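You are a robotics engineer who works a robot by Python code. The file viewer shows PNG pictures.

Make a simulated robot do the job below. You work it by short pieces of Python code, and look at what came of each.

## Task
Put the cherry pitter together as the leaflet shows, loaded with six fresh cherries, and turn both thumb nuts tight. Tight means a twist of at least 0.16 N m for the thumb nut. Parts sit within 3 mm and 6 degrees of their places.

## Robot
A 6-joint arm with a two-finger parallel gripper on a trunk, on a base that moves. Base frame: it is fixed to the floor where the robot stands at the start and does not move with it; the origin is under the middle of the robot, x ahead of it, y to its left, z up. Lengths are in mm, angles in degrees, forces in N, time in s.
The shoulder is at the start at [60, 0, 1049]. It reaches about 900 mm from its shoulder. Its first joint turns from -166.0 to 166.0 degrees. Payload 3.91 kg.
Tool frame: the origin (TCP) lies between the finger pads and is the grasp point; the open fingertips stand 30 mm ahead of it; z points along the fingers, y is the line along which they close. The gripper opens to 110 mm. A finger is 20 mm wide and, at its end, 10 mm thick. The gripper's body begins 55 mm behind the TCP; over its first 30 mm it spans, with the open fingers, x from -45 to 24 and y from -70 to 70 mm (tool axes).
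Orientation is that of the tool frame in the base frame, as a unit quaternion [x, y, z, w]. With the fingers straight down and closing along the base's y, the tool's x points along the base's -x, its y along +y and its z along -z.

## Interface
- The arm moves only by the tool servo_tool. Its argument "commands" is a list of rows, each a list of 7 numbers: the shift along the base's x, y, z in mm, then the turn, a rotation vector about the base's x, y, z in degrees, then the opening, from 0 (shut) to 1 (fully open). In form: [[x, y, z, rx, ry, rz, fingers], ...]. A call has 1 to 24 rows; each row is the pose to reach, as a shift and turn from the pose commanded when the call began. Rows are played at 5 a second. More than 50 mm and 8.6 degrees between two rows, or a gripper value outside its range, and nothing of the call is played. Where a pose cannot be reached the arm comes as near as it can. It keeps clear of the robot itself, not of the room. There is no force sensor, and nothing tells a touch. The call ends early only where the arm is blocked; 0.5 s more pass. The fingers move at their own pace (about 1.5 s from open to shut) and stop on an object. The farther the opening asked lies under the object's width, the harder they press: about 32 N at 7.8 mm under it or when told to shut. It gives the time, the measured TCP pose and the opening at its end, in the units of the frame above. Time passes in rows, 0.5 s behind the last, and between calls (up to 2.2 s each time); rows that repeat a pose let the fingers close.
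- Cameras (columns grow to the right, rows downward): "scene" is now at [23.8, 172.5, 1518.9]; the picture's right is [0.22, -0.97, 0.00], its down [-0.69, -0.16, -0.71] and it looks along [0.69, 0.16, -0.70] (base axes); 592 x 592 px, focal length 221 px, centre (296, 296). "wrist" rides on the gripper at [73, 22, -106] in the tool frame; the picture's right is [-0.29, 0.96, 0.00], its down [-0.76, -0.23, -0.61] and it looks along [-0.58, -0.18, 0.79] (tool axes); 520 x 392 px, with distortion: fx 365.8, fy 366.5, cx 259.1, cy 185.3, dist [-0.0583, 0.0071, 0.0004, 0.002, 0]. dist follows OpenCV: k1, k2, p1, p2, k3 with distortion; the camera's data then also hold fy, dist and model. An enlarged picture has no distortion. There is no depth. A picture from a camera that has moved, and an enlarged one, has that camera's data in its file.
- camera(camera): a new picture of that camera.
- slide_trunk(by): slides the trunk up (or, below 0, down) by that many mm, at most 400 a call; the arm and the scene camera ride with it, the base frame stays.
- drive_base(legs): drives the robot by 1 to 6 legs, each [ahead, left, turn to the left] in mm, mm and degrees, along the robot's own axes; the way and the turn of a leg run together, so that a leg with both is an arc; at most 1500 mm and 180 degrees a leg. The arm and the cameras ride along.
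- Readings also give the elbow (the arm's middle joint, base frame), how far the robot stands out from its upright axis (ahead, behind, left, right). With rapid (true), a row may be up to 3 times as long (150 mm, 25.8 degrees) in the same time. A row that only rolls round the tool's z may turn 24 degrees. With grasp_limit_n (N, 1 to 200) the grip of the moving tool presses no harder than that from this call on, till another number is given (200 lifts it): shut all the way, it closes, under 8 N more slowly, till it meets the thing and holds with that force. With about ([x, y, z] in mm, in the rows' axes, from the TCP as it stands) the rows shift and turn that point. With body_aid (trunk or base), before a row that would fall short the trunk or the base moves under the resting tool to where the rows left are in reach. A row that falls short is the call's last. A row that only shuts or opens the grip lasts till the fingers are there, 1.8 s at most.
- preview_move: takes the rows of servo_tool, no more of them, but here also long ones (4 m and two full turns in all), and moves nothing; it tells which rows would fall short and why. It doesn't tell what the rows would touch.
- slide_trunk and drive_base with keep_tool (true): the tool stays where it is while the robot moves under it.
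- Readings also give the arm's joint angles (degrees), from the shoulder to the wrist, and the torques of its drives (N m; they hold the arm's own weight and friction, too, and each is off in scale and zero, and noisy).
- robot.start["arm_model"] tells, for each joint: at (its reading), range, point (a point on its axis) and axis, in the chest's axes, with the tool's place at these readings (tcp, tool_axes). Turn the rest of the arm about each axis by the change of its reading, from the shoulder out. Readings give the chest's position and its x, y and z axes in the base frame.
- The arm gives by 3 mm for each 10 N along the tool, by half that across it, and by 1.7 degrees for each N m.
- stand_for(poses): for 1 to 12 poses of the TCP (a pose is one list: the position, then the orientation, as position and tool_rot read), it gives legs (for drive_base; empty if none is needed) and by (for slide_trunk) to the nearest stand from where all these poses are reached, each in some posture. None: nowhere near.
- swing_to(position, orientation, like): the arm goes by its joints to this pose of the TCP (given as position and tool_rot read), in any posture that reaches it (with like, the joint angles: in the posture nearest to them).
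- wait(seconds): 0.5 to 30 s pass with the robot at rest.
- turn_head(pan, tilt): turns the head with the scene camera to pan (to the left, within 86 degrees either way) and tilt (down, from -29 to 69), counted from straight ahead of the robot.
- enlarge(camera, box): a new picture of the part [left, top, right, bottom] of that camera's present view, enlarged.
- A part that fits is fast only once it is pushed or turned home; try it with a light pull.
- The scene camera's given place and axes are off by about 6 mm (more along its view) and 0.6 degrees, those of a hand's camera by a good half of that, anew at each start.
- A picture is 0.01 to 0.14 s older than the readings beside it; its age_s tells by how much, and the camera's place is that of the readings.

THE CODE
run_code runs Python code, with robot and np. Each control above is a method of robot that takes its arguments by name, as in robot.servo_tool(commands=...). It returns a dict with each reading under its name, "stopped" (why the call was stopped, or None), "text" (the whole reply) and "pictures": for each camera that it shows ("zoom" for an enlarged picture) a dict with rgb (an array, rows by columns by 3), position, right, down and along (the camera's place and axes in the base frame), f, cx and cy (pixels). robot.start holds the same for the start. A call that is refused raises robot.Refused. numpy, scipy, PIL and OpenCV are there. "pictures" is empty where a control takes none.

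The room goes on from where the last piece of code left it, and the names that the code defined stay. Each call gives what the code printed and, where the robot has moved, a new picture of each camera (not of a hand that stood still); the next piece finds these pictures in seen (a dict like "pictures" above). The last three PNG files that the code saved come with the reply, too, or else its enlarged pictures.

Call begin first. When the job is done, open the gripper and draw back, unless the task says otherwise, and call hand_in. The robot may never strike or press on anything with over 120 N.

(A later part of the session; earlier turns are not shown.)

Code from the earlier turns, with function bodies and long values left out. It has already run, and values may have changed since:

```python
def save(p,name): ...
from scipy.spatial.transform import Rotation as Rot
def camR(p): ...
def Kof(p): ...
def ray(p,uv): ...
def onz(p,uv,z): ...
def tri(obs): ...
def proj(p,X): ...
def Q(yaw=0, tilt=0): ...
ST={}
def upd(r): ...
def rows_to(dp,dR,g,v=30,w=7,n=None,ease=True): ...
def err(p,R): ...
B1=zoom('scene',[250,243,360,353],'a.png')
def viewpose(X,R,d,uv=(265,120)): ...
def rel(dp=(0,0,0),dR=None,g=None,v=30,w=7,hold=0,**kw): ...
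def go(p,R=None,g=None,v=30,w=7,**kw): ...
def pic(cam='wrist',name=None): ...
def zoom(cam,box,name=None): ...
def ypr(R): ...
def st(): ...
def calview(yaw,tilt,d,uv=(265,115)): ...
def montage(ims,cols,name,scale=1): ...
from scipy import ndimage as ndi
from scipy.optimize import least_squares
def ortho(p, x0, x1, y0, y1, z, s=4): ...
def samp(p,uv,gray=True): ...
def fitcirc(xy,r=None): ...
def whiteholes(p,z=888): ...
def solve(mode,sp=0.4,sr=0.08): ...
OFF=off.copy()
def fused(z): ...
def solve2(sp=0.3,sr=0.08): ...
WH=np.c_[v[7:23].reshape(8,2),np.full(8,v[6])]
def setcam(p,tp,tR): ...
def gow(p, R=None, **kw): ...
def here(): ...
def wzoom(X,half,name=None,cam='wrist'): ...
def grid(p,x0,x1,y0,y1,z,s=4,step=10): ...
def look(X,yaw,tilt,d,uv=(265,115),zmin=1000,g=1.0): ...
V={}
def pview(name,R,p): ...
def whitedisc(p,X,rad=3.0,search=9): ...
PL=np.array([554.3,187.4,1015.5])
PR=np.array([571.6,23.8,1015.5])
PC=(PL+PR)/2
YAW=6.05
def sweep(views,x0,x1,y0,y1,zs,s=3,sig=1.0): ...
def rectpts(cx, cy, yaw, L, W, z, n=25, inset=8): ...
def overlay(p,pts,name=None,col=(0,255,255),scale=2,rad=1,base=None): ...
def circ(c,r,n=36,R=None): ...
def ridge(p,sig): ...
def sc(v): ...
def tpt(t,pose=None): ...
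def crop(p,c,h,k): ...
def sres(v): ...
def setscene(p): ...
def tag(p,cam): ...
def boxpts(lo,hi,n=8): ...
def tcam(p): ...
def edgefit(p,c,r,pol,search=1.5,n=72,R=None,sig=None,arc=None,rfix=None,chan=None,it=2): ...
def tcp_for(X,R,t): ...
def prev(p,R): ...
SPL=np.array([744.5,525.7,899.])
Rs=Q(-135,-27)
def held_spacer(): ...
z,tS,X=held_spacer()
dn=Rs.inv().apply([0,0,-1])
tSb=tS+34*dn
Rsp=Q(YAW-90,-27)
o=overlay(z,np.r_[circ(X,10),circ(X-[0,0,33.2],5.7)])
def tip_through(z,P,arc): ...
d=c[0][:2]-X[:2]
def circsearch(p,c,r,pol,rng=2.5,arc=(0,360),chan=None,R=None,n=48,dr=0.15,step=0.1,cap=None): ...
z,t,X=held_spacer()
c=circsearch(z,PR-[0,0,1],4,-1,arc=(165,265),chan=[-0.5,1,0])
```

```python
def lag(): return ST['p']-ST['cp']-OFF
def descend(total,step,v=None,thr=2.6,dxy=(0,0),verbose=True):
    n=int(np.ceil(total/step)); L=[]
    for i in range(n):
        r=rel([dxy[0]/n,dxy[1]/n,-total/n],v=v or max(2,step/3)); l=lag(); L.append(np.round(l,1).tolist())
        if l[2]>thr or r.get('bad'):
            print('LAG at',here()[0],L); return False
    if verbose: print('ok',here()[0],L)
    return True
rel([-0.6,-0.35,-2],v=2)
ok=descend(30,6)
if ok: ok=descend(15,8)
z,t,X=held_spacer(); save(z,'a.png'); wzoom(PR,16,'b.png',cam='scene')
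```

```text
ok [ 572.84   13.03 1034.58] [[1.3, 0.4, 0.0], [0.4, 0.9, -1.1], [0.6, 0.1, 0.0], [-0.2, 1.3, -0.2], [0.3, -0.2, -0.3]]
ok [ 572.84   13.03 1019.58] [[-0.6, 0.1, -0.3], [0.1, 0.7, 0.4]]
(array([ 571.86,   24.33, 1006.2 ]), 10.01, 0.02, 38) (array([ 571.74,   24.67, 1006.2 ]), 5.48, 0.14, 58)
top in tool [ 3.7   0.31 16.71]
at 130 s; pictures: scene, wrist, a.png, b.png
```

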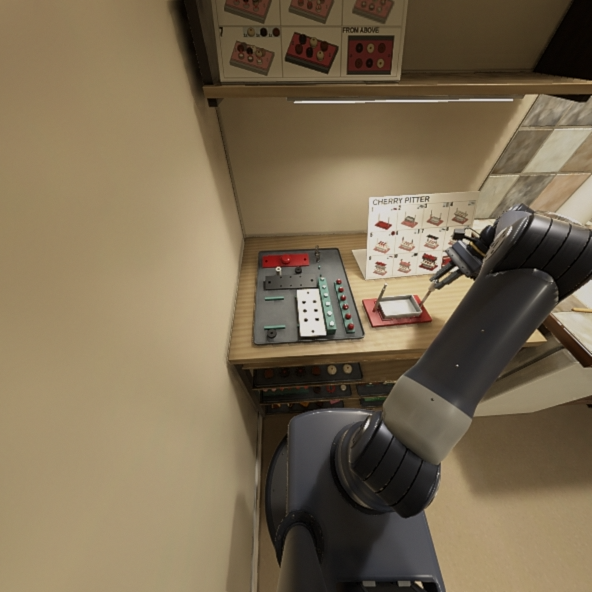

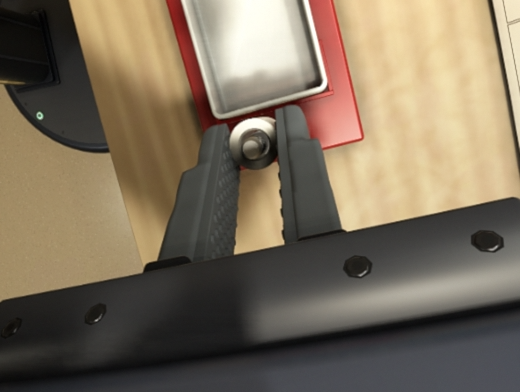

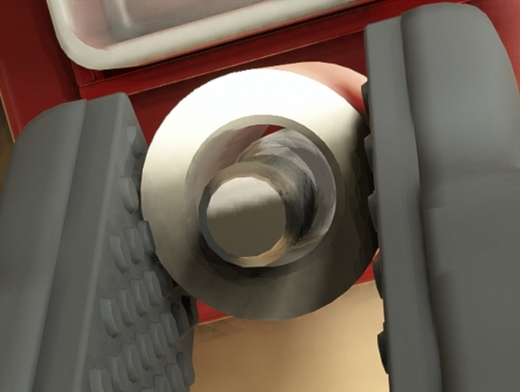

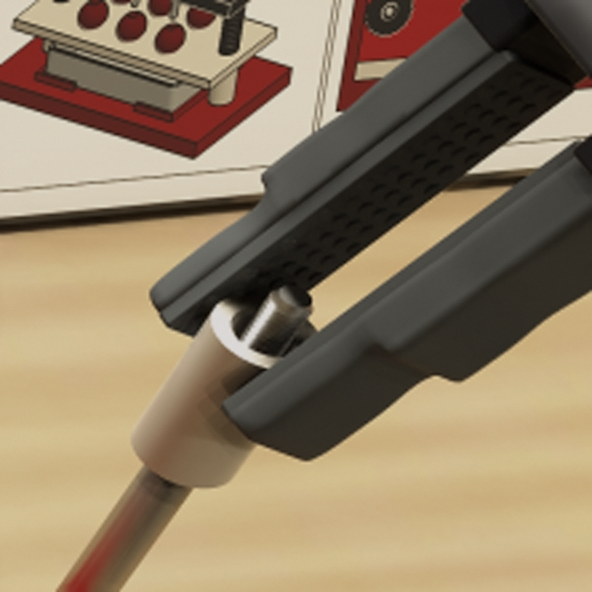

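```python
ok=descend(52,13,v=6)
a=pic('wrist'); b=wzoom(PR-[0,0,30],30,cam='scene')
if ok: ok=descend(36,9,v=5)
if ok: ok=descend(6,3,v=2)
c=pic('wrist'); d=wzoom(PR-[0,0,70],36,cam='scene'); st()
montage([a,b,c,d],2,'a.png')
```

```text
ok [572.84  13.03 967.58] [[0.9, -0.5, -1.7], [-0.0, 0.2, 0.1], [1.5, 1.4, -0.4], [-0.2, 1.6, -0.8]]
ok [572.84  13.03 931.58] [[-1.0, 1.0, -0.5], [0.5, 0.9, 0.4], [0.2, 0.2, 0.2], [1.0, 0.6, 1.5]]
ok [572.84  13.03 925.58] [[-0.0, 0.5, -0.6], [0.8, -0.2, 0.0]]
cmd [574.18  14.06 924.36] [-84.18 -27.04  -0.03] | meas-cmd [-0.58 -1.26  1.24] [-0.18 -0.1  -0.01] w 19.2 j [40.1, 57.5, 0.0, 55.9, 18.4, 86.7, 39.7] t 137.7 trunk 101.0
at 138 s; pictures: scene, wrist, a.png
```

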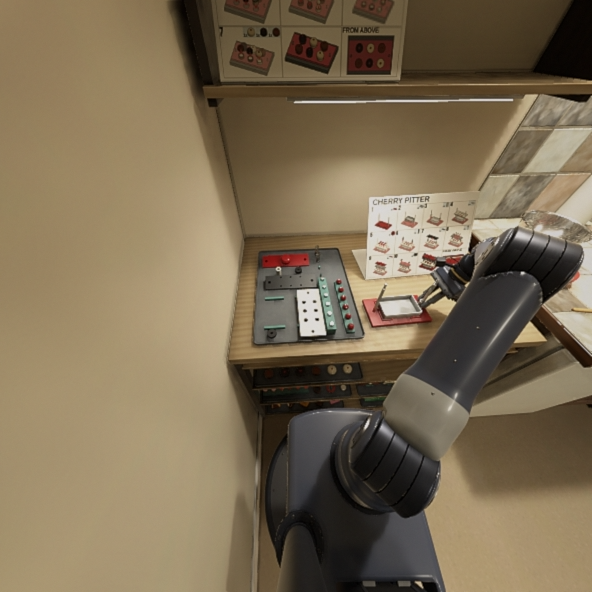

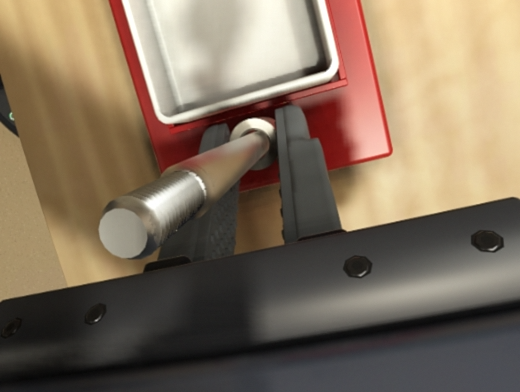

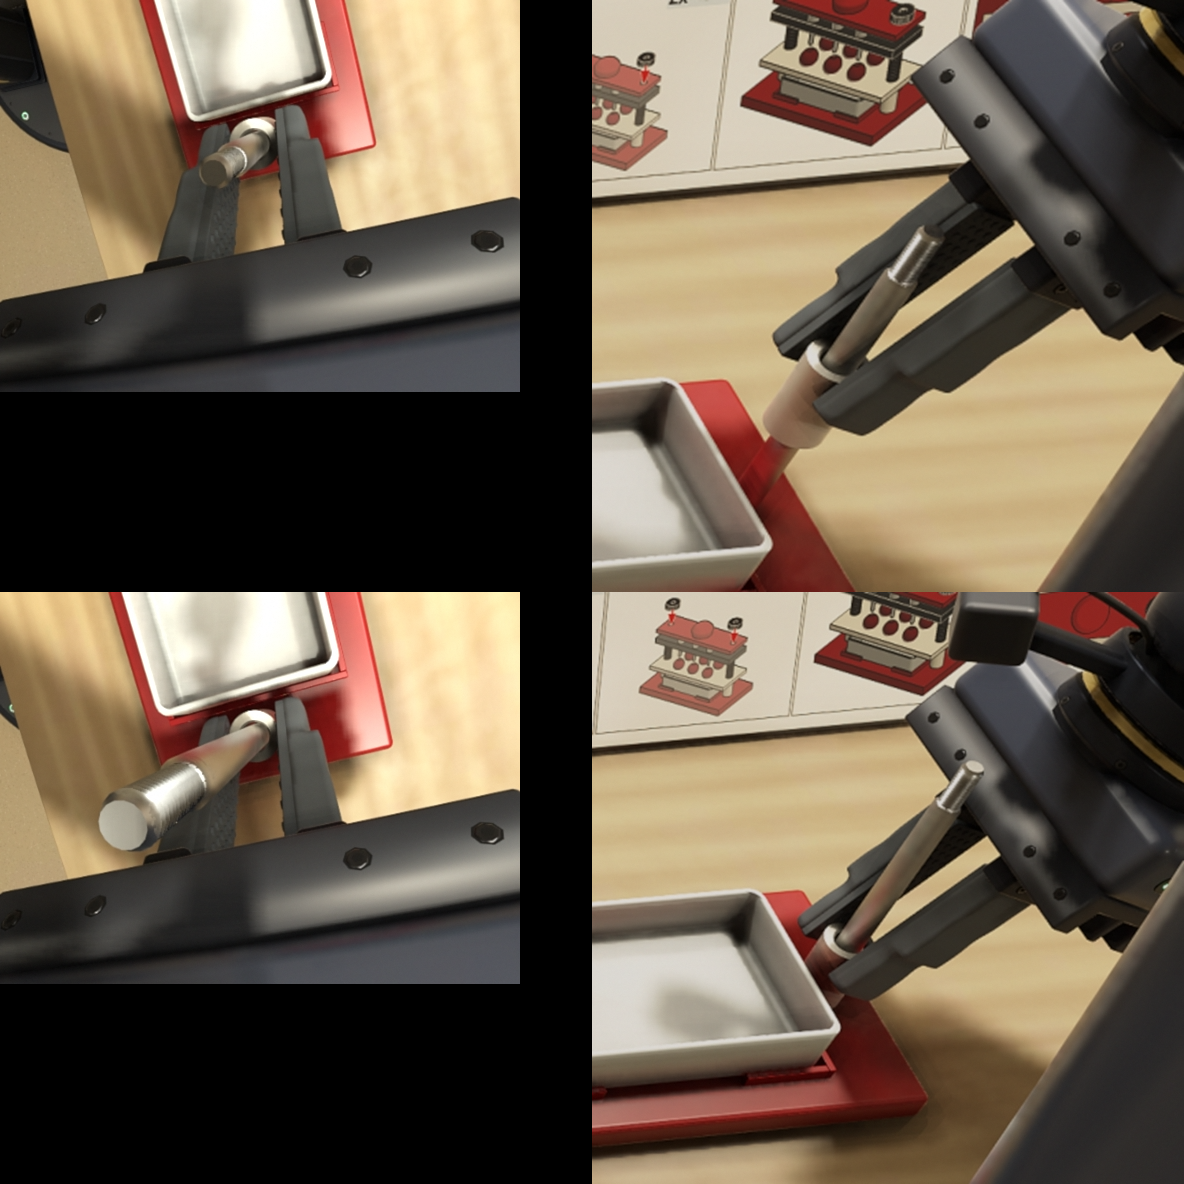

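```python
rel([0,0,-0.7],v=1); rel(g=36/110,hold=1)
rel([0.5,-5,20],v=10); rel([0,0,150],v=25); st()
a=wzoom(PR-[0,0,110],25,cam='scene')
Rs2=Q(-140,-27)
gow([640,400,1100],Q(-120,-27))
gow(tcp_for(SPL+[0,0,70],Rs2,[0,0,24]),Rs2); st()
gow(tcp_for(SPL+[0,0,20],Rs2,[0,0,24]),Rs2,v=15,hold=1); st()
z=wzoom(SPL,36); c=circsearch(z,SPL,10,-1,3); c=edgefit(z,c[0],10,-1,0.7); print(c)
montage([overlay(z,circ(c[0],10),scale=1),a,wzoom(SPL,30,cam='scene')],3,'a.png')
```

```text
cmd [ 574.68    9.06 1093.66] [-84.18 -27.04  -0.03] | meas-cmd [-0.88  0.44  1.04] [-0.09 -0.04  0.09] w 36.1 j [40.3, 49.0, 0.0, 41.3, 19.3, 108.7, 47.0] t 141.4 trunk 101.0
cmd [737.49 519.72 989.16] [-140.24  -27.     -0.06] | meas-cmd [-0.09 -0.62  1.54] [-0.2  -0.3   0.33] w 36.1 j [-16.6, 47.8, 0.0, 62.0, 14.4, 45.8, 148.5] t 147.4 trunk 101.0
cmd [737.49 519.72 939.16] [-140.24  -27.     -0.06] | meas-cmd [-0.89 -0.42  1.04] [-0.2  -0.3   0.33] w 36.1 j [-16.6, 51.6, 0.0, 64.6, 16.2, 39.7, 146.1] t 148.6 trunk 101.0
(array([744.72, 525.95, 899.  ]), 9.99, 0.01, 54)
at 149 s; pictures: scene, wrist, a.png
```

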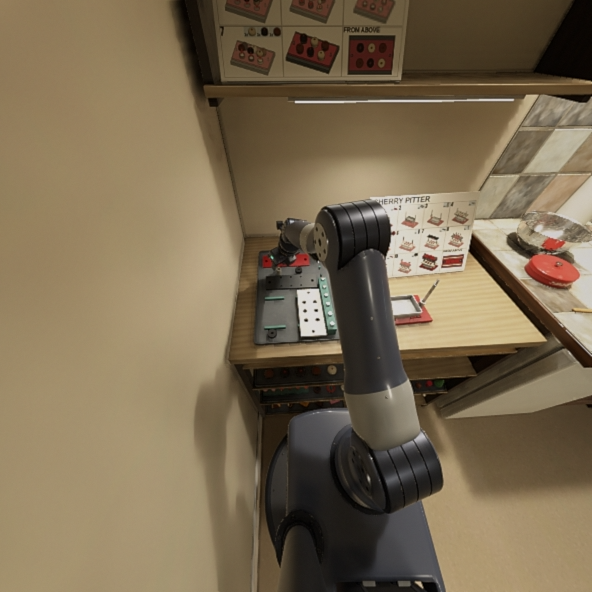

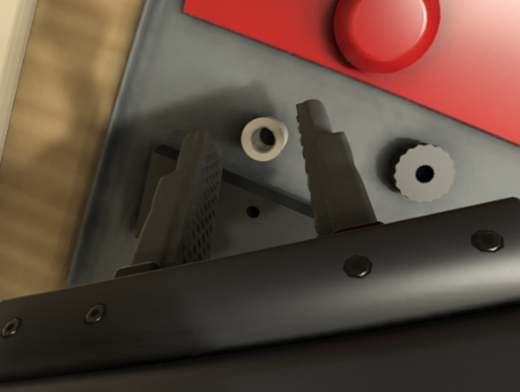

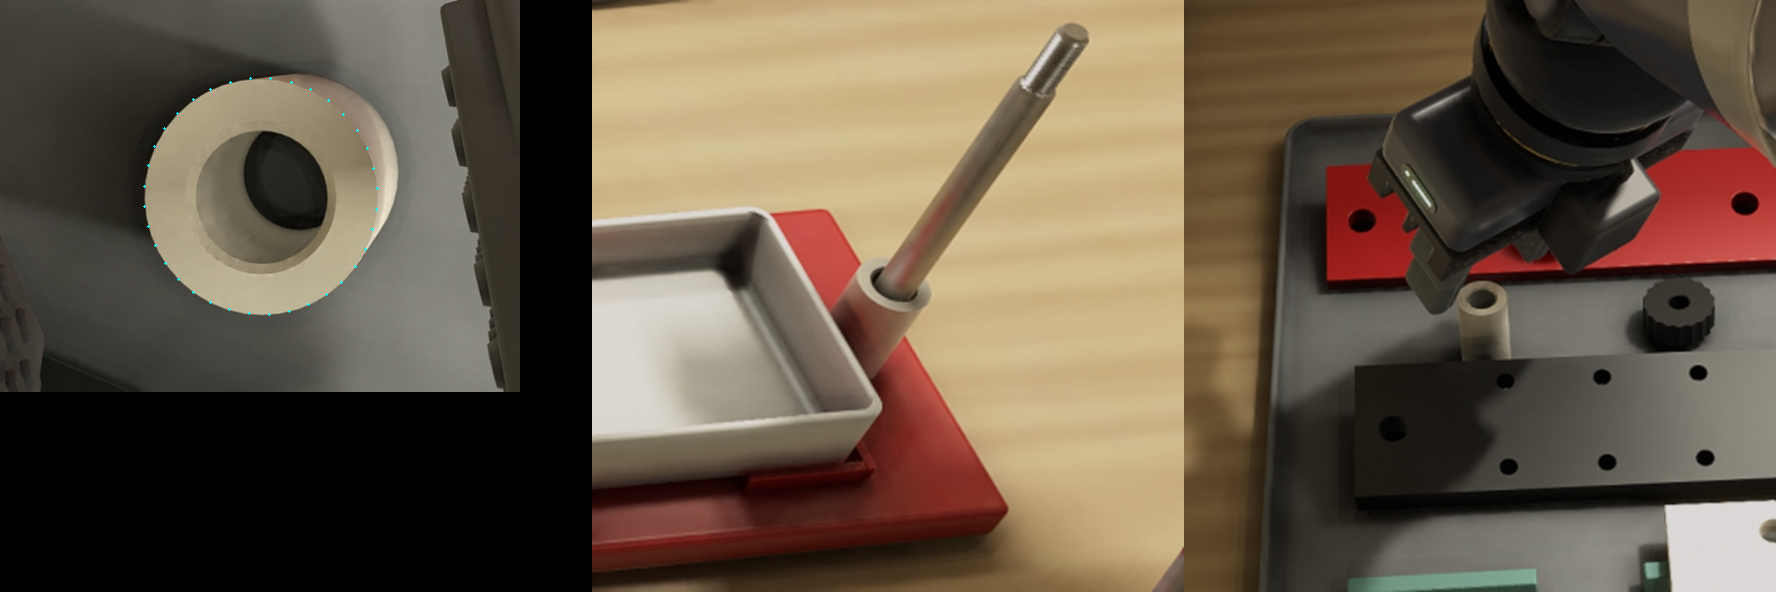

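```python
SPL=c[0]
rel(g=30/110)
gow(tcp_for(SPL-[0,0,7.5],Rs2,[0,0,24]),Rs2,v=8,hold=1); st()
rel(g=0,hold=1,grasp_limit_n=15); st()
rel([0,0,20],v=8); rel([0,0,50],hold=1); st()
def held_spacer(h=8):
    X=tpt([0,0,24])+[0,0,h]; z=wzoom(X,40); 
    a=circsearch(z,X,10,-1,1.5); a=edgefit(z,a[0],10,-1,0.5); print(a)
    tp,tR=z['fp'],z['fR']; t=tR.inv().apply(a[0]-tp); print('top in tool',t)
    return z,t,a[0]
z,tS,X=held_spacer(7.5); a=overlay(z,np.r_[circ(X,10),circ(X-[0,0,33.2],5.7)],scale=1)
assert 17<ST['w']<21
tSb=tS+34*dn
gow([640,380,1105],Q(-110,-27))
gow(tcp_for(PL+[0,0,40],Rsp,tSb),Rsp)
gow(tcp_for(PL+[0,0,4],Rsp,tSb),Rsp,v=12,hold=1); st()
z,t,X=held_spacer(7.5); c=circsearch(z,PL-[0,0,1],4,-1,arc=(165,265),chan=[-0.5,1,0]); print(c,'offset tip - spacer',c[0][:2]-X[:2])
b=overlay(z,np.r_[circ(c[0],4),circ(X-[0,0,33.2],5.7)],scale=1)
montage([a,b,wzoom(PL,16,cam='scene')],3,'a.png')
```

```text
cmd [737.72 519.97 911.66] [-140.24  -27.     -0.06] | meas-cmd [-0.82 -1.87  1.14] [-0.32  0.04  0.32] w 29.5 j [-16.7, 54.2, 0.0, 65.1, 17.2, 36.9, 144.9] t 150.4 trunk 101.0
cmd [737.72 519.97 911.66] [-140.24  -27.     -0.06] | meas-cmd [-0.82 -0.07  0.54] [-0.   -0.11  0.29] w 18.6 j [-16.6, 54.1, 0.0, 65.2, 17.6, 36.8, 144.6] t 152.0 trunk 101.0
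cmd [737.72 519.97 981.66] [-140.24  -27.     -0.06] | meas-cmd [-1.42 -1.17 -0.26] [0.06 0.03 0.32] w 18.6 j [-16.5, 48.4, 0.0, 62.4, 14.8, 45.1, 148.2] t 154.0 trunk 101.0
(array([744.76, 525.47, 969.  ]), 9.93, 0.01, 47)
top in tool [ 3.96  0.38 16.74]
cmd [ 556.43  177.32 1065.39] [-84.18 -27.04  -0.03] | meas-cmd [-1.93 -1.42 -0.89] [ 0.07 -0.03  0.09] w 18.6 j [26.6, 32.3, 0.0, 74.2, 22.6, 88.9, 53.9] t 159.3 trunk 101.0
(array([ 554.09,  187.34, 1052.73]), 9.96, 0.01, 37)
top in tool [ 3.9   0.43 16.63]
(array([ 553.8,  187.2, 1014.5]), 6.21) offset tip - spacer [-0.29 -0.14]
at 159 s; pictures: scene, wrist, a.png
```

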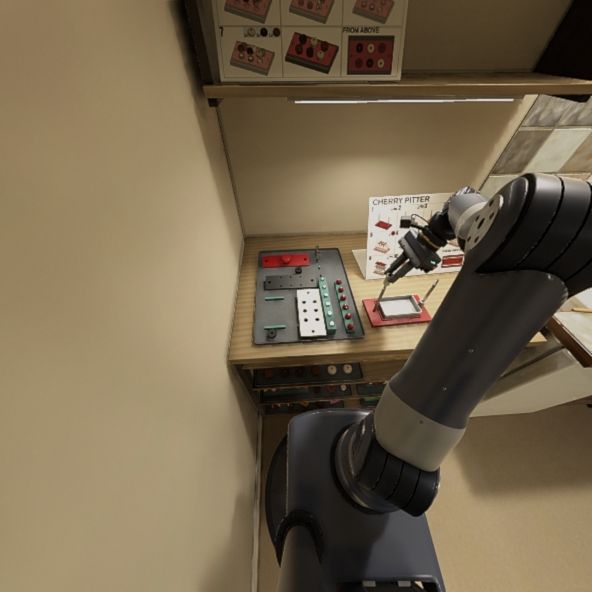

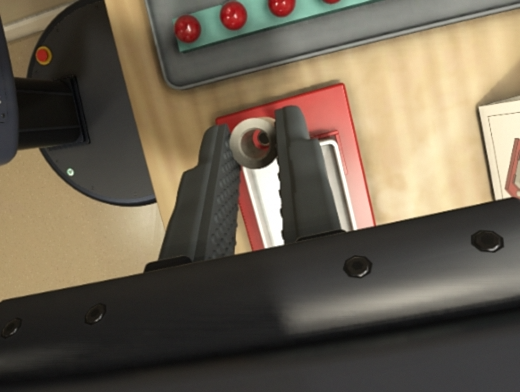

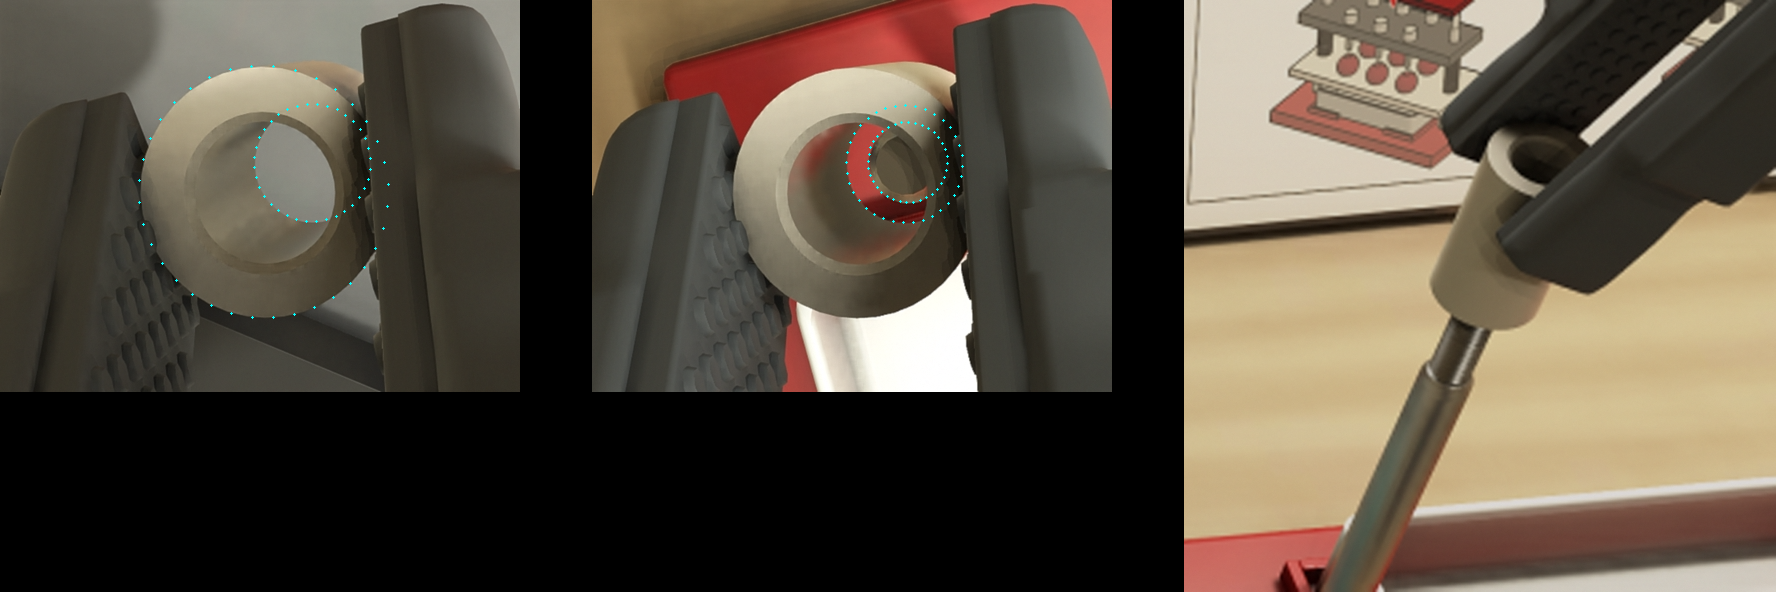

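```python
rel([-0.2,-0.1,-2],v=2)
ok=descend(30,6)
if ok: ok=descend(15,8)
if ok: ok=descend(52,13,v=6)
if ok: ok=descend(36,9,v=5)
if ok: ok=descend(6.5,3.3,v=2)
st(); wzoom(PL-[0,0,90],30,'a.png',cam='scene')
```

```text
ok [ 554.9   176.19 1034.62] [[0.9, 0.2, -0.6], [0.1, 0.5, -0.8], [0.8, -1.5, -1.0], [0.4, 0.3, -1.8], [-0.7, 0.5, -0.9]]
ok [ 554.9   176.19 1019.62] [[-0.4, 0.5, -0.2], [0.1, -0.2, 0.4]]
ok [554.9  176.19 967.62] [[-0.3, -0.8, -0.1], [-0.2, -0.4, -1.5], [1.0, -0.4, -1.2], [0.2, -0.2, -0.7]]
ok [554.9  176.19 931.62] [[-0.1, 0.0, 0.5], [0.0, 0.5, -0.3], [1.4, 0.7, -1.0], [-0.4, -0.2, -0.4]]
ok [554.9  176.19 925.12] [[0.3, 0.4, 0.3], [0.1, -0.7, 0.6]]
cmd [556.23 177.22 923.89] [-84.18 -27.04  -0.03] | meas-cmd [-1.23 -1.72  1.81] [-0.01 -0.11  0.07] w 18.6 j [26.6, 43.8, 0.0, 82.5, 24.1, 70.5, 46.0] t 175.0 trunk 101.0
at 175 s; pictures: scene, wrist, a.png
```

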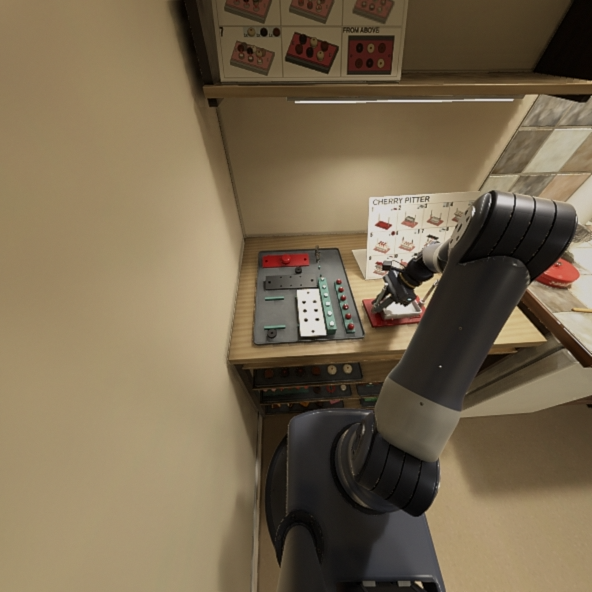

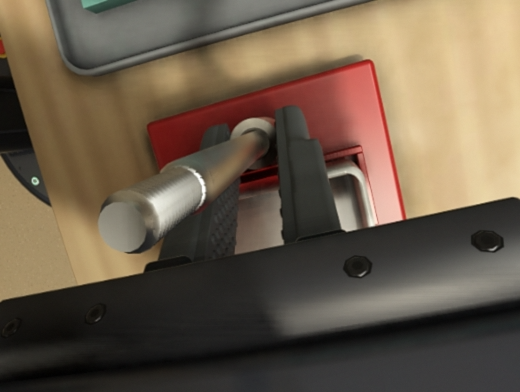

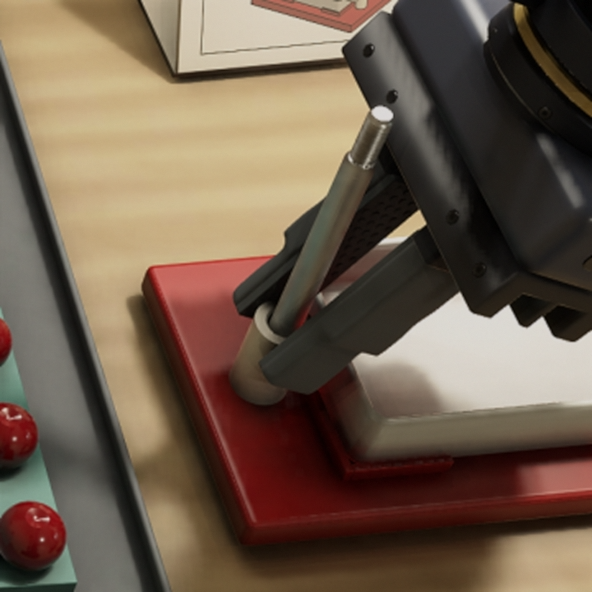

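```python
rel(g=34/110,hold=1)
rel([0,0,15],v=8); rel([0.5,-4,20],v=15); rel([0,0,140],v=25); st()
a=wzoom(PC-[0,0,90],42,cam='scene')
gow([540,420,1090],Q(-86.5,0),g=1.0)
R=Q(-86.5,20); gow(viewpose([550,420,880],R,250,(262,125)),R,hold=1); st()
V['w1']=pic('wrist'); V['w1z']=wzoom([[445,350,900],[445,470,865],[660,350,900],[660,470,865]],0)
R=Q(3.5,20); gow(viewpose([480,400,880],R,230,(262,125)),R,hold=1); st()
V['w2']=pic('wrist'); V['w2z']=wzoom([[445,330,865],[445,470,865],[500,330,920],[500,470,900]],0)
montage([V['w1z'],V['w2z']],2,'a.png',1.5); save(a,'b.png')
```

```text
cmd [ 556.73  173.22 1098.89] [-84.18 -27.04  -0.03] | meas-cmd [-0.33 -1.02  1.21] [-0.01 -0.11  0.07] w 33.8 j [26.9, 31.0, 0.0, 70.1, 22.5, 93.9, 55.7] t 179.0 trunk 101.0
cmd [555.65 498.08 973.29] [-86.71  19.96  -0.03] | meas-cmd [-1.85 -1.88  0.81] [-0.08 -0.11  0.02] w 110.0 j [-32.6, 39.9, 0.0, 77.4, -18.2, 73.5, 126.2] t 183.6 trunk 101.0
cmd [418.99 403.63 959.83] [ 3.27 19.97  0.04] | meas-cmd [-0.89  0.27  1.27] [-0.07 -0.2   0.2 ] w 110.0 j [-24.8, 8.2, 0.0, 127.2, -16.3, 26.5, 34.8] t 187.2 trunk 101.0
at 187 s; pictures: scene, wrist, a.png, b.png
```

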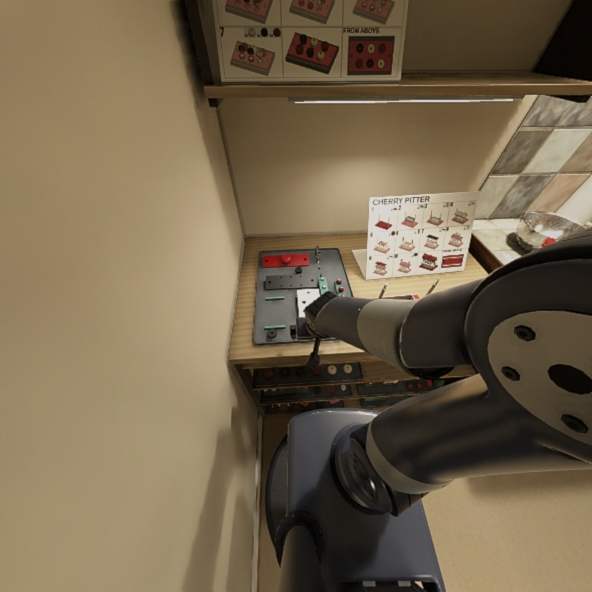

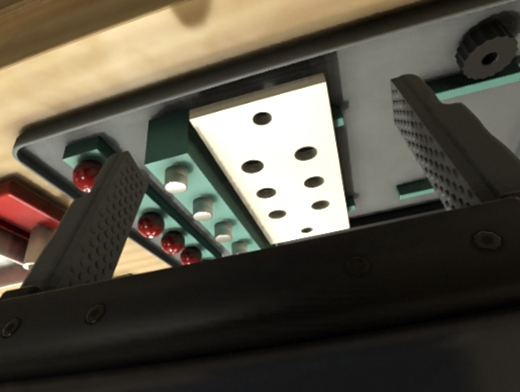

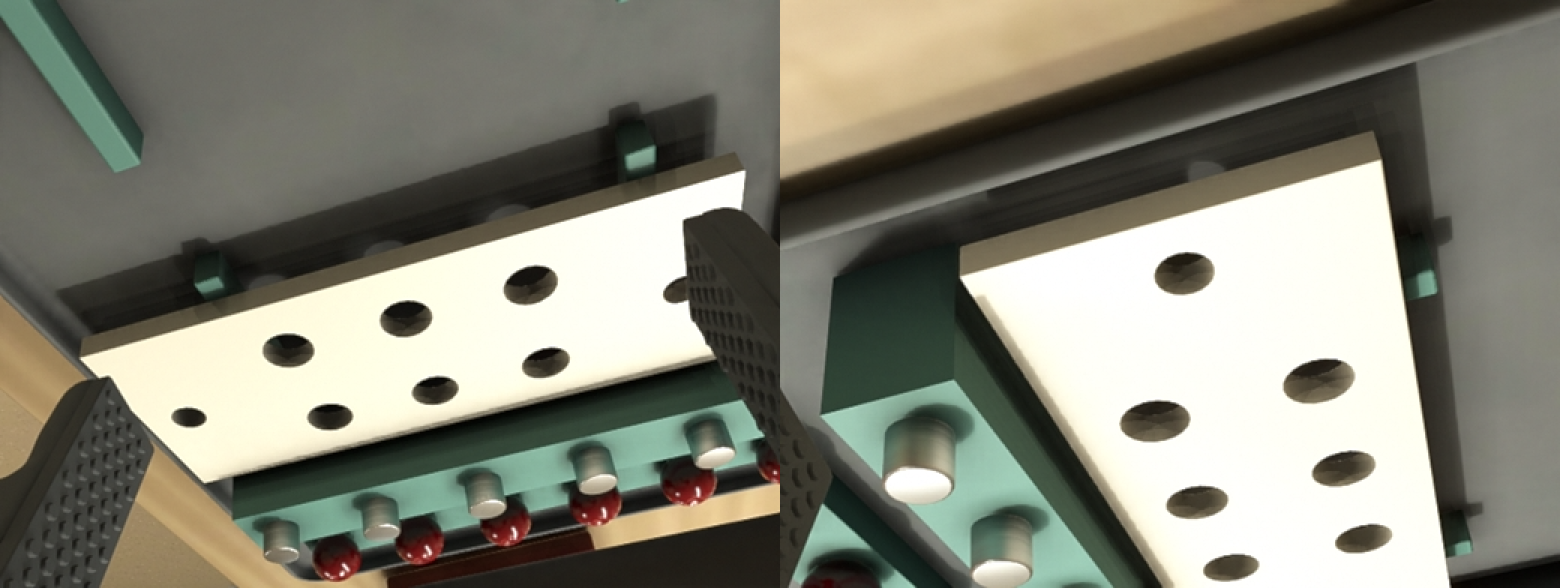

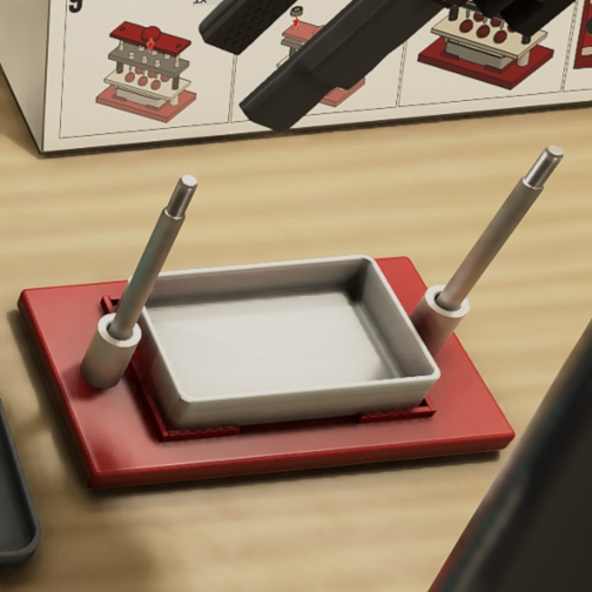

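```python
def zon(p,uv,xy):
    o,d=ray(p,uv); t=np.dot(np.array(xy)[:2]-o[:2],d[:2])/np.dot(d[:2],d[:2]); return o+t*d
w2=V['w2z'];w1=V['w1z']
a=onz(w2,(400.7,106),884.3);print('NL',a,zon(w2,(394.7,88),a))
b=onz(w2,(120.7,184.7),884.3);print('NR',b,zon(w2,(120.7,164.7),b))
c=onz(w1,(82/1.5,357/1.5),884.3);print('NL',c,zon(w1,(82/1.5,339/1.5),c))
c=onz(w1,(744/1.5,171/1.5),884.3);print('FL',c,zon(w1,(737/1.5,153/1.5),c))
print('rack top NL',tri([(w2,(116.7,253.3)),(w1,(233/1.5,519/1.5)),(B1,(388+127/4,398+(686-420)/4))]))
print('rack top NR',tri([(w2,(28.7,276.7)),(B1,(388+316/4,398+(673-420)/4))]))
c=onz(w2,(36.7,184.7),864.5);print(c)
print('punch0 top',tri([(w2,((918-780)/1.5,484/1.5)),(B1,(388+215/4,398+(554-420)/4)),(w1,(282/1.5,555/1.5))]))
print('bar near end',tri([(w1,(208/1.5,285/1.5)),(w2,((1423-780)/1.5,283/1.5))]))
```

```text
NL [452.79 441.37 884.3 ] [452.82 441.18 877.09]
NR [457.75 361.8  884.3 ] [457.73 361.75 876.49]
NL [453.74 440.44 884.3 ] [453.11 440.9  877.29]
FL [647.12 452.08 884.3 ] [647.57 452.31 877.33]
rack top NL (array([467.75, 356.78, 900.15]), [np.float64(0.061040352871176845), np.float64(0.6861810010691307), np.float64(0.6295004850285265)])
rack top NR (array([469.19, 329.44, 900.38]), [np.float64(0.02980672615973497), np.float64(0.029806726159646007)])
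[469.02 329.42 864.5 ]
punch0 top (array([482.38, 343.74, 912.03]), [np.float64(0.47924841357032844), np.float64(0.5259069850441926), np.float64(0.7762237226574681)])
bar near end (array([497.71, 449.16, 875.95]), [np.float64(0.10321549003043816), np.float64(0.10321549003058571)])
at 187 s; pictures: none, as the robot has not moved
```

```python
WC=(WH[0]+WH[7])/2; wy=np.degrees(np.arctan2(*(WH[0]-WH[7])[[1,0]])); print(WC,wy)
Rw=Q(wy+90,0); u=np.array([-np.sin(np.radians(wy)),np.cos(np.radians(wy)),0])
gow([520,407,1010],Q(30,0),g=90/110)
gow(WC+[0,0,80],Rw); gow(WC+[0,0,35],Rw,v=15,hold=1); st()
rel([0,0,-7],v=2.5,hold=1); st()
rel(u*14.5,v=2,hold=1); st()
rel([0,0,12],v=4); rel([0,0,50]); 
R=Q(wy,-20); gow(viewpose([552,420,885],R,290,(265,115)),R,g=1,hold=1)
z=wzoom([[450,360,885],[450,470,885],[655,360,885],[655,470,885]],0); V['w3']=z
d=whiteholes(z,884.3); print([np.round(c[:2],1).tolist() for c,r,e in d])
save(grid(z,440,680,320,480,884.3,4),'a.png')
```

```text
[552.02 407.42 884.33] 3.4556441620581455
cmd [553.36 408.45 918.1 ] [93.24  0.04  0.03] | meas-cmd [-1.66 -1.25  0.8 ] [0.03 0.22 0.41] w 90.3 j [-14.2, 36.5, 0.0, 92.8, 0.1, 50.9, -79.4] t 192.7 trunk 101.0
cmd [553.36 408.45 911.1 ] [93.24  0.04  0.03] | meas-cmd [-0.56 -1.15  2.8 ] [ 0.12 -0.02  0.49] w 90.0 j [-14.3, 37.0, 0.0, 93.0, 0.1, 50.0, -79.4] t 193.5 trunk 101.0
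cmd [552.49 422.92 911.1 ] [93.24  0.04  0.03] | meas-cmd [-1.79 -1.22  2.6 ] [-0.04 -0.03  0.17] w 90.0 j [-16.2, 37.3, 0.0, 92.3, 0.0, 50.3, -77.2] t 195.5 trunk 101.0
[[633.6, 416.9], [589.6, 397.5], [589.2, 435.6], [551.4, 397.2], [551.1, 435.2], [513.3, 396.9], [512.9, 435.0]]
at 201 s; pictures: scene, wrist, a.png
```

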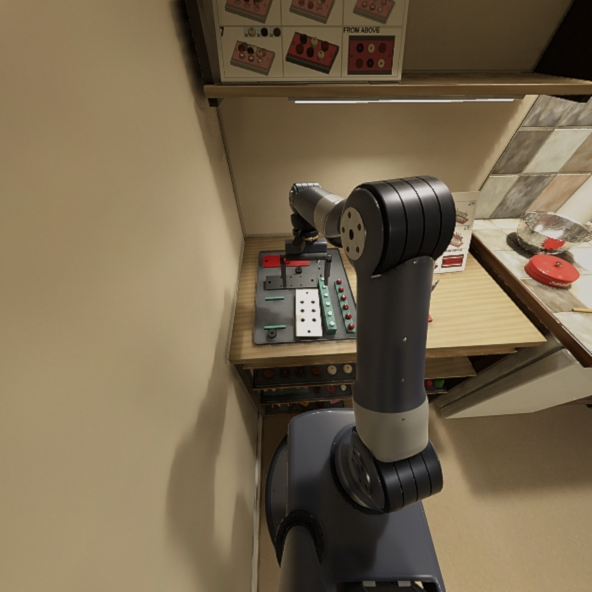

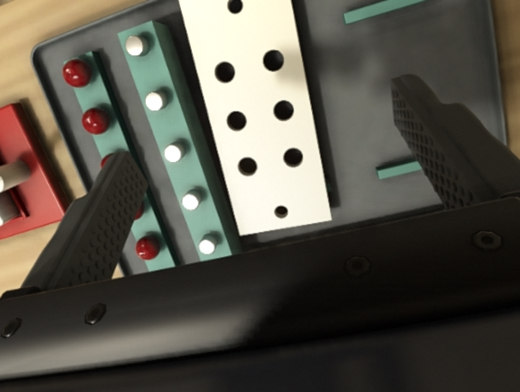

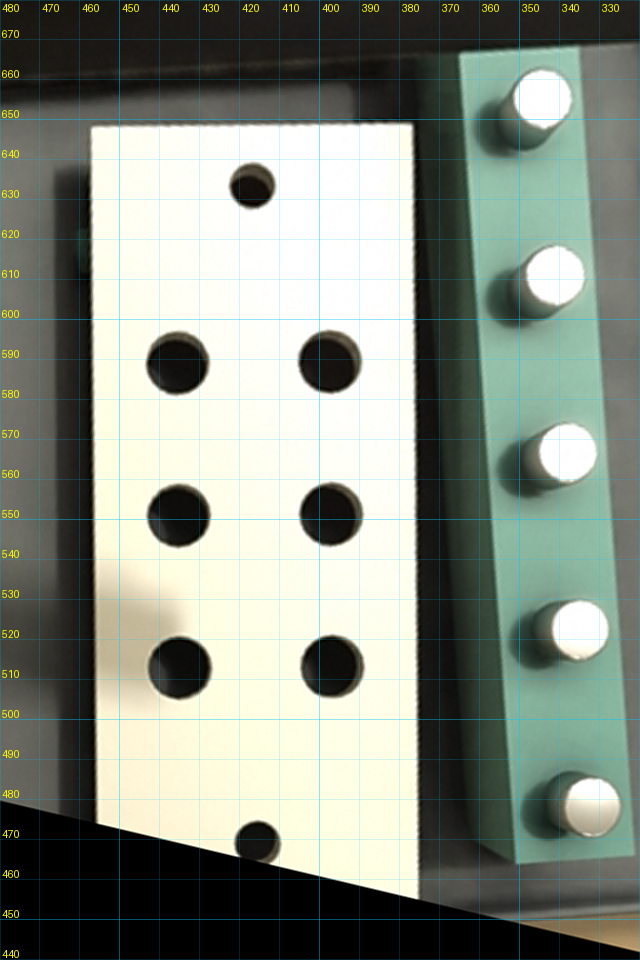

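```python
WC=np.array([551.2,416.2,884.3]); Rw=Q(90.5,0)
gow([552,416,1000],Q(45,0),g=40/110)
gow(WC+[6,0,80],Rw); gow(WC+[6,0,35],Rw,v=15,hold=1); 
rel([0,0,-8],v=2.5,hold=1); st()
rel([0,8,0],v=1.2,hold=1); st()
rel([0,0,12],v=4); rel([0,0,50]); 
R=Q(1,-20); gow(viewpose([552,420,885],R,290,(265,125)),R,g=1,hold=1)
z=wzoom([[450,360,885],[450,470,885],[655,360,885],[655,470,885]],0); V['w3']=z
WM=np.array([[82,0],[38,-19],[38,19],[0,-19],[0,19],[-38,-19],[-38,19],[-82,0]],float)
def rigid2(M,P):
    mc,pc=M.mean(0),P.mean(0); A=M-mc;B=P-pc
    th=np.arctan2((A[:,0]*B[:,1]-A[:,1]*B[:,0]).sum(),(A*B).sum()); Rm=np.array([[np.cos(th),-np.sin(th)],[np.sin(th),np.cos(th)]])
    s=(B*(A@Rm.T)).sum()/(A*A).sum()
    return pc-s*Rm@mc,np.degrees(th),s
d=whiteholes(z,884.3); P=np.array([c[:2] for c,r,e in d]); print(P)
k=[np.argmin(np.linalg.norm(WM+[551,421]-p,axis=1)) for p in P]; print(rigid2(WM[k],P))
save(grid(z,440,680,320,480,884.3,4),'a.png')
```

```text
cmd [558.54 417.23 910.07] [90.28  0.04  0.03] | meas-cmd [-0.74 -0.63  3.33] [0.04 0.05 0.29] w 40.5 j [-15.3, 37.9, 0.0, 91.4, 0.1, 50.7, -75.3] t 206.6 trunk 101.0
cmd [558.54 425.23 910.07] [90.28  0.04  0.03] | meas-cmd [ 0.16 -2.13  2.73] [0.04 0.05 0.29] w 40.6 j [-16.2, 38.1, 0.0, 90.9, 0.0, 50.9, -74.4] t 208.3 trunk 101.0
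[[632.57 419.11]
 [589.25 439.81]
 [587.83 401.76]
 [551.21 441.24]
 [549.78 403.21]
 [513.19 442.73]
 [511.73 404.65]
 [468.38 425.35]]
(array([550.49, 422.23]), np.float64(-2.177782498255771), np.float64(1.0018578041756117))
at 213 s; pictures: scene, wrist, a.png
```

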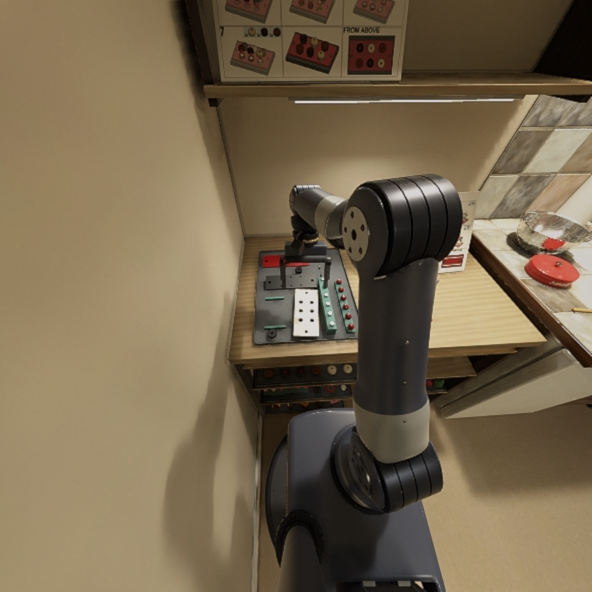

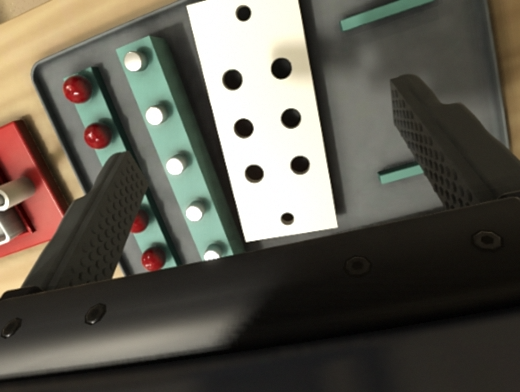

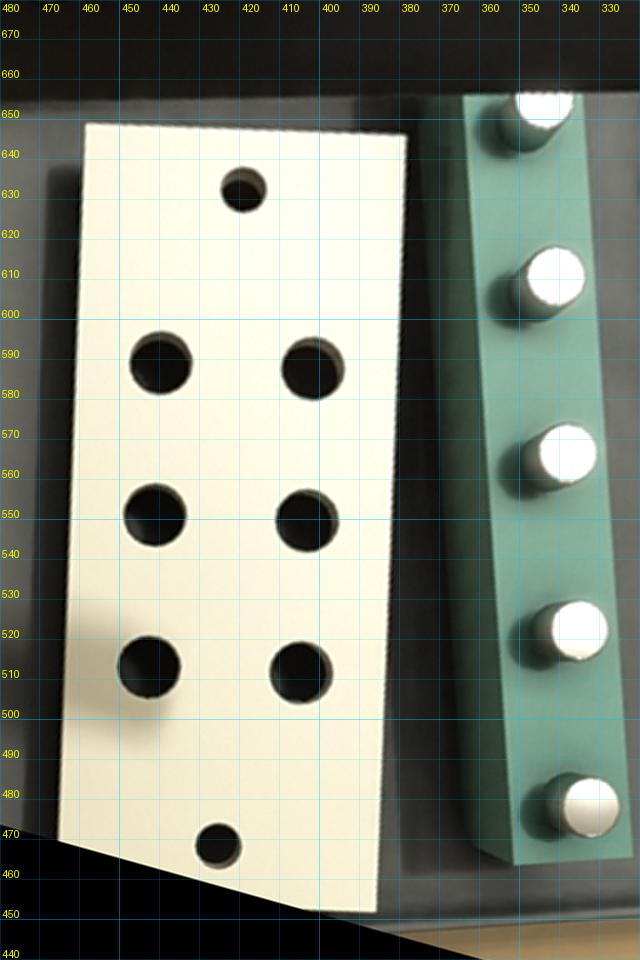

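```python
WC=np.array([550.5,422.2,884.3]); Rw=Q(-2.18,0)
gow(WC+[0,0,100],Rw,g=89/110); gow(WC+[0,0,62],Rw,v=15,hold=1); st()
def platefit(z,C,yaw,M,rads,zt,pol=1,rng=2.0,R=None):
    c,s=np.cos(np.radians(yaw)),np.sin(np.radians(yaw)); out=[];idx=[]
    for i,(m,r) in enumerate(zip(M,rads)):
        X=np.array([C[0]+c*m[0]-s*m[1],C[1]+s*m[0]+c*m[1],zt]); uv=proj(z,circ(X,r+0.5,12))
        H,W=z['rgb'].shape[:2]
        if uv.min()<2 or uv[:,0].max()>W-3 or uv[:,1].max()>H-3: continue
        a,sc_=circsearch(z,X,r,pol,rng,step=0.2,dr=0.25)
        if sc_<1.2: continue
        a,rr,e,n=edgefit(z,a,r,pol,0.5,it=1)
        if e<0.12 and abs(rr-r)<0.4: out.append(a[:2]); idx.append(i)
    P=np.array(out); cc,th,sca=rigid2(M[idx],P)
    return cc,th,sca,idx,P
WR=[5.7]+[7.9]*6+[5.7]
z=zoom('wrist',[110,0,410,226]); f=platefit(z,WC,-2.18,WM,WR,884.3); print(f[:4])
assert np.linalg.norm(f[0]-WC[:2])<2.5
Rw=Q(f[1],0)
gow([f[0][0],f[0][1],902],Rw,v=10,hold=1); st()
wzoom(WC,25,'a.png',cam='scene')
```

```text
cmd [551.84 423.23 945.07] [-2.4  -0.03  0.04] | meas-cmd [-2.44 -1.03  0.33] [-0.15  0.32  0.22] w 88.6 j [-16.2, 34.0, 0.0, 90.9, 0.1, 55.4, 18.4] t 215.3 trunk 101.0
(array([550.92, 422.24]), np.float64(-2.129507247798003), np.float64(1.0043867304335135), [1, 2, 3, 4, 5])
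cmd [552.26 423.26 900.77] [-2.35 -0.03  0.04] | meas-cmd [-1.16  0.24  2.13] [-0.15  0.32  0.17] w 88.6 j [-16.2, 38.6, 0.0, 92.7, 0.1, 48.9, 18.4] t 216.6 trunk 101.0
at 217 s; pictures: scene, wrist, a.png
```

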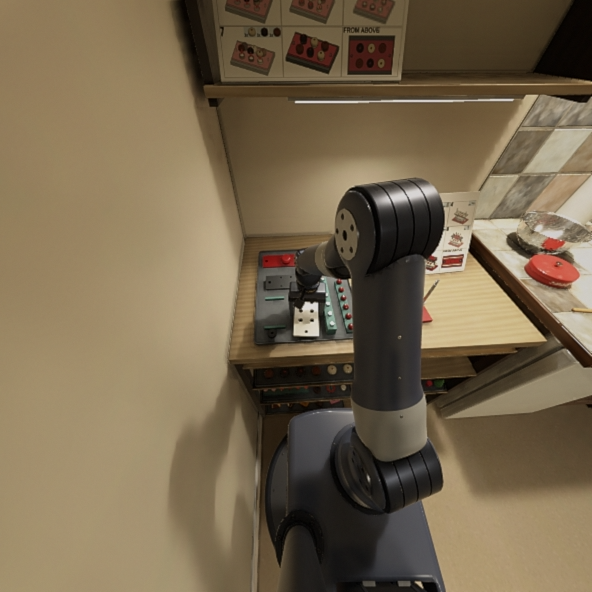

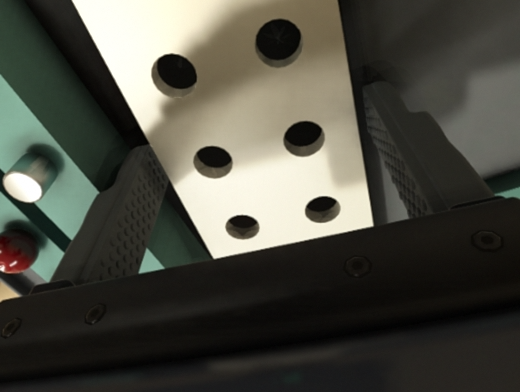

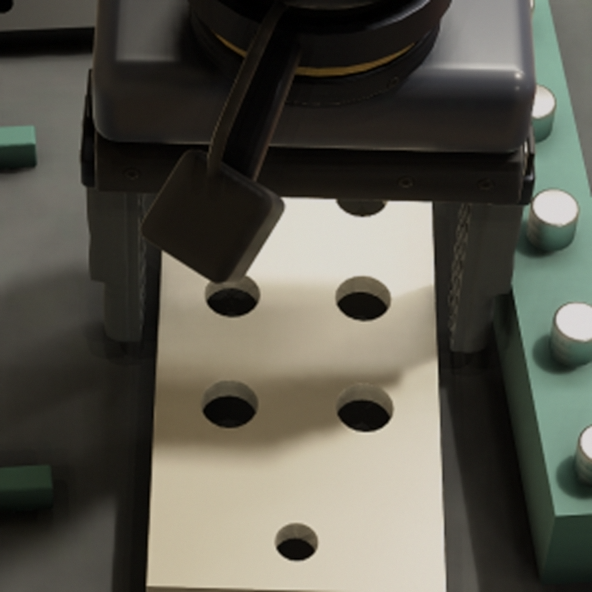

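```python
rel(g=0,hold=1,grasp_limit_n=25); st()
rel([0,2,12],v=5); rel([0,3,60],hold=1); st()
def held_plate(M,rads,zt,pol=1,box=(130,0,400,250),x0=0):
    z=zoom('wrist',box); q=tcam(z)
    # model x runs along -tool x (as base x at yaw 0)
    obs=[]
    for m,r in zip(M,rads):
        X=np.array([x0-m[0],m[1],zt]); uv=proj(q,circ(X,r+0.5,12)); H,W=z['rgb'].shape[:2]
        if uv.min()<2 or uv[:,0].max()>W-3 or uv[:,1].max()>H-3 or X[0]<-55: continue
        a,s_=circsearch(q,X,r,pol,2.0,step=0.2,dr=0.25)
        a,rr,e,n=edgefit(q,a,r,pol,0.5,it=1)
        if e<0.12 and abs(rr-r)<0.4: obs.append((np.array([-m[0],m[1],0]),proj(q,a)[0],rr))
    def res(v):
        Rm=Rot.from_rotvec(v[3:],degrees=True)
        return np.r_[np.concatenate([proj(q,v[:3]+Rm.apply(m))[0]-uv for m,uv,rr in obs])/0.15,v[3:5]/1.5]
    s=least_squares(res,[x0,0,zt,0,0,0]); print('n',len(obs),'pose',s.x,'rms px',0.15*np.sqrt(np.mean(s.fun[:-2]**2)),[o[2] for o in obs])
    return s.x,z
hp,z=held_plate(WM,WR,17.7); save(z,'a.png')
```

```text
cmd [552.26 423.26 900.77] [-2.35 -0.03  0.04] | meas-cmd [-1.26  0.44  1.83] [-0.04 -0.14  0.17] w 79.7 j [-16.3, 38.5, 0.0, 93.0, -0.2, 48.3, 18.7] t 217.7 trunk 101.0
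cmd [552.26 428.26 972.77] [-2.35 -0.03  0.04] | meas-cmd [-0.96  0.04  0.03] [-0.16 -0.14  0.17] w 79.7 j [-17.0, 31.3, 0.0, 89.2, -0.2, 59.4, 19.3] t 219.7 trunk 101.0
n 6 pose [-0.05  0.01 17.15 -0.28  0.09 -0.06] rms px 0.17732325368924112 [7.88, 7.93, 7.96, 8.0, 7.99, 7.99]
at 220 s; pictures: scene, wrist, a.png
```

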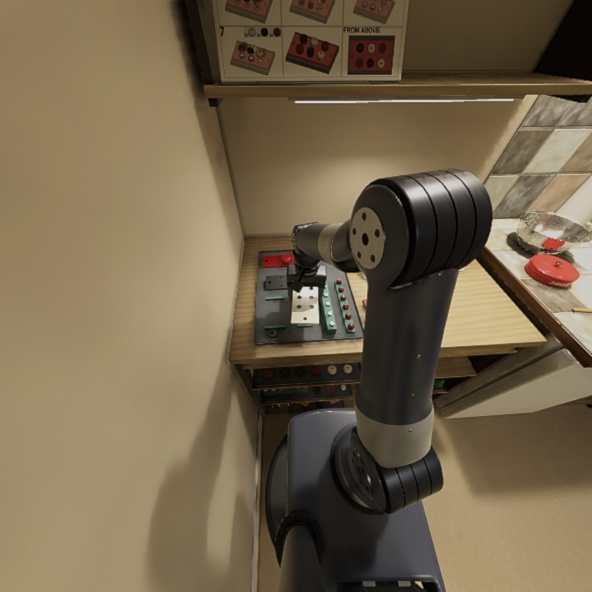

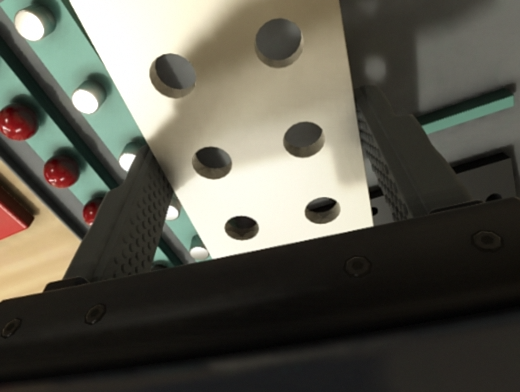

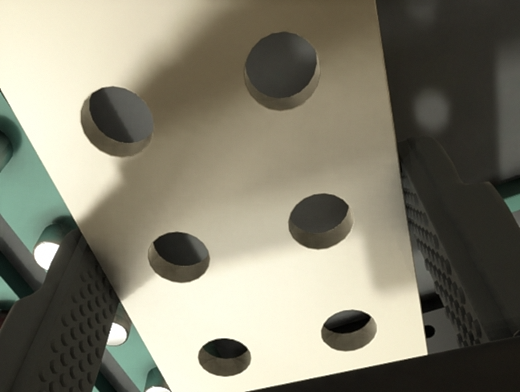

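```python
Rp=Q(90+YAW,0); PC=(PL+PR)/2
gow([551,427,1085],Rw); gow([PC[0],PC[1],1085],Rp,w=6)
gow([PC[0],PC[1],1043.5],Rp,v=10,hold=1); st()
def check_holes(zt,r=5.7,pol=1,chan=None):
    ims=[];out=[]
    for P in (PL,PR):
        X=np.array([P[0],P[1],zt]); z=wzoom(X,12,cam='scene')
        a,s_=circsearch(z,X,r,pol,3.0,step=0.15,dr=0.4,chan=chan); print('hole-post',a[:2]-P[:2],s_); out.append(a[:2]-P[:2])
        o=overlay(z,circ(a,r,24),scale=1); ims.append(overlay(z,circ(P,3,16),scale=1,base=o,col=(255,0,0)))
    montage(ims,2,'a.png'); return out
o=check_holes(1043.5-17.15)
wzoom(PC,48,'b.png',cam='scene')
```

```text
cmd [ 564.29  106.63 1042.27] [95.83  0.04  0.02] | meas-cmd [-1.19  1.17 -0.17] [-0.14  0.37  0.01] w 79.7 j [24.1, 30.8, 0.0, 76.5, -0.2, 72.9, -119.8] t 227.4 trunk 101.0
hole-post [-1.95  2.4 ] 9.22
hole-post [-1.8  2.1] 9.91
at 227 s; pictures: scene, wrist, a.png, b.png
```

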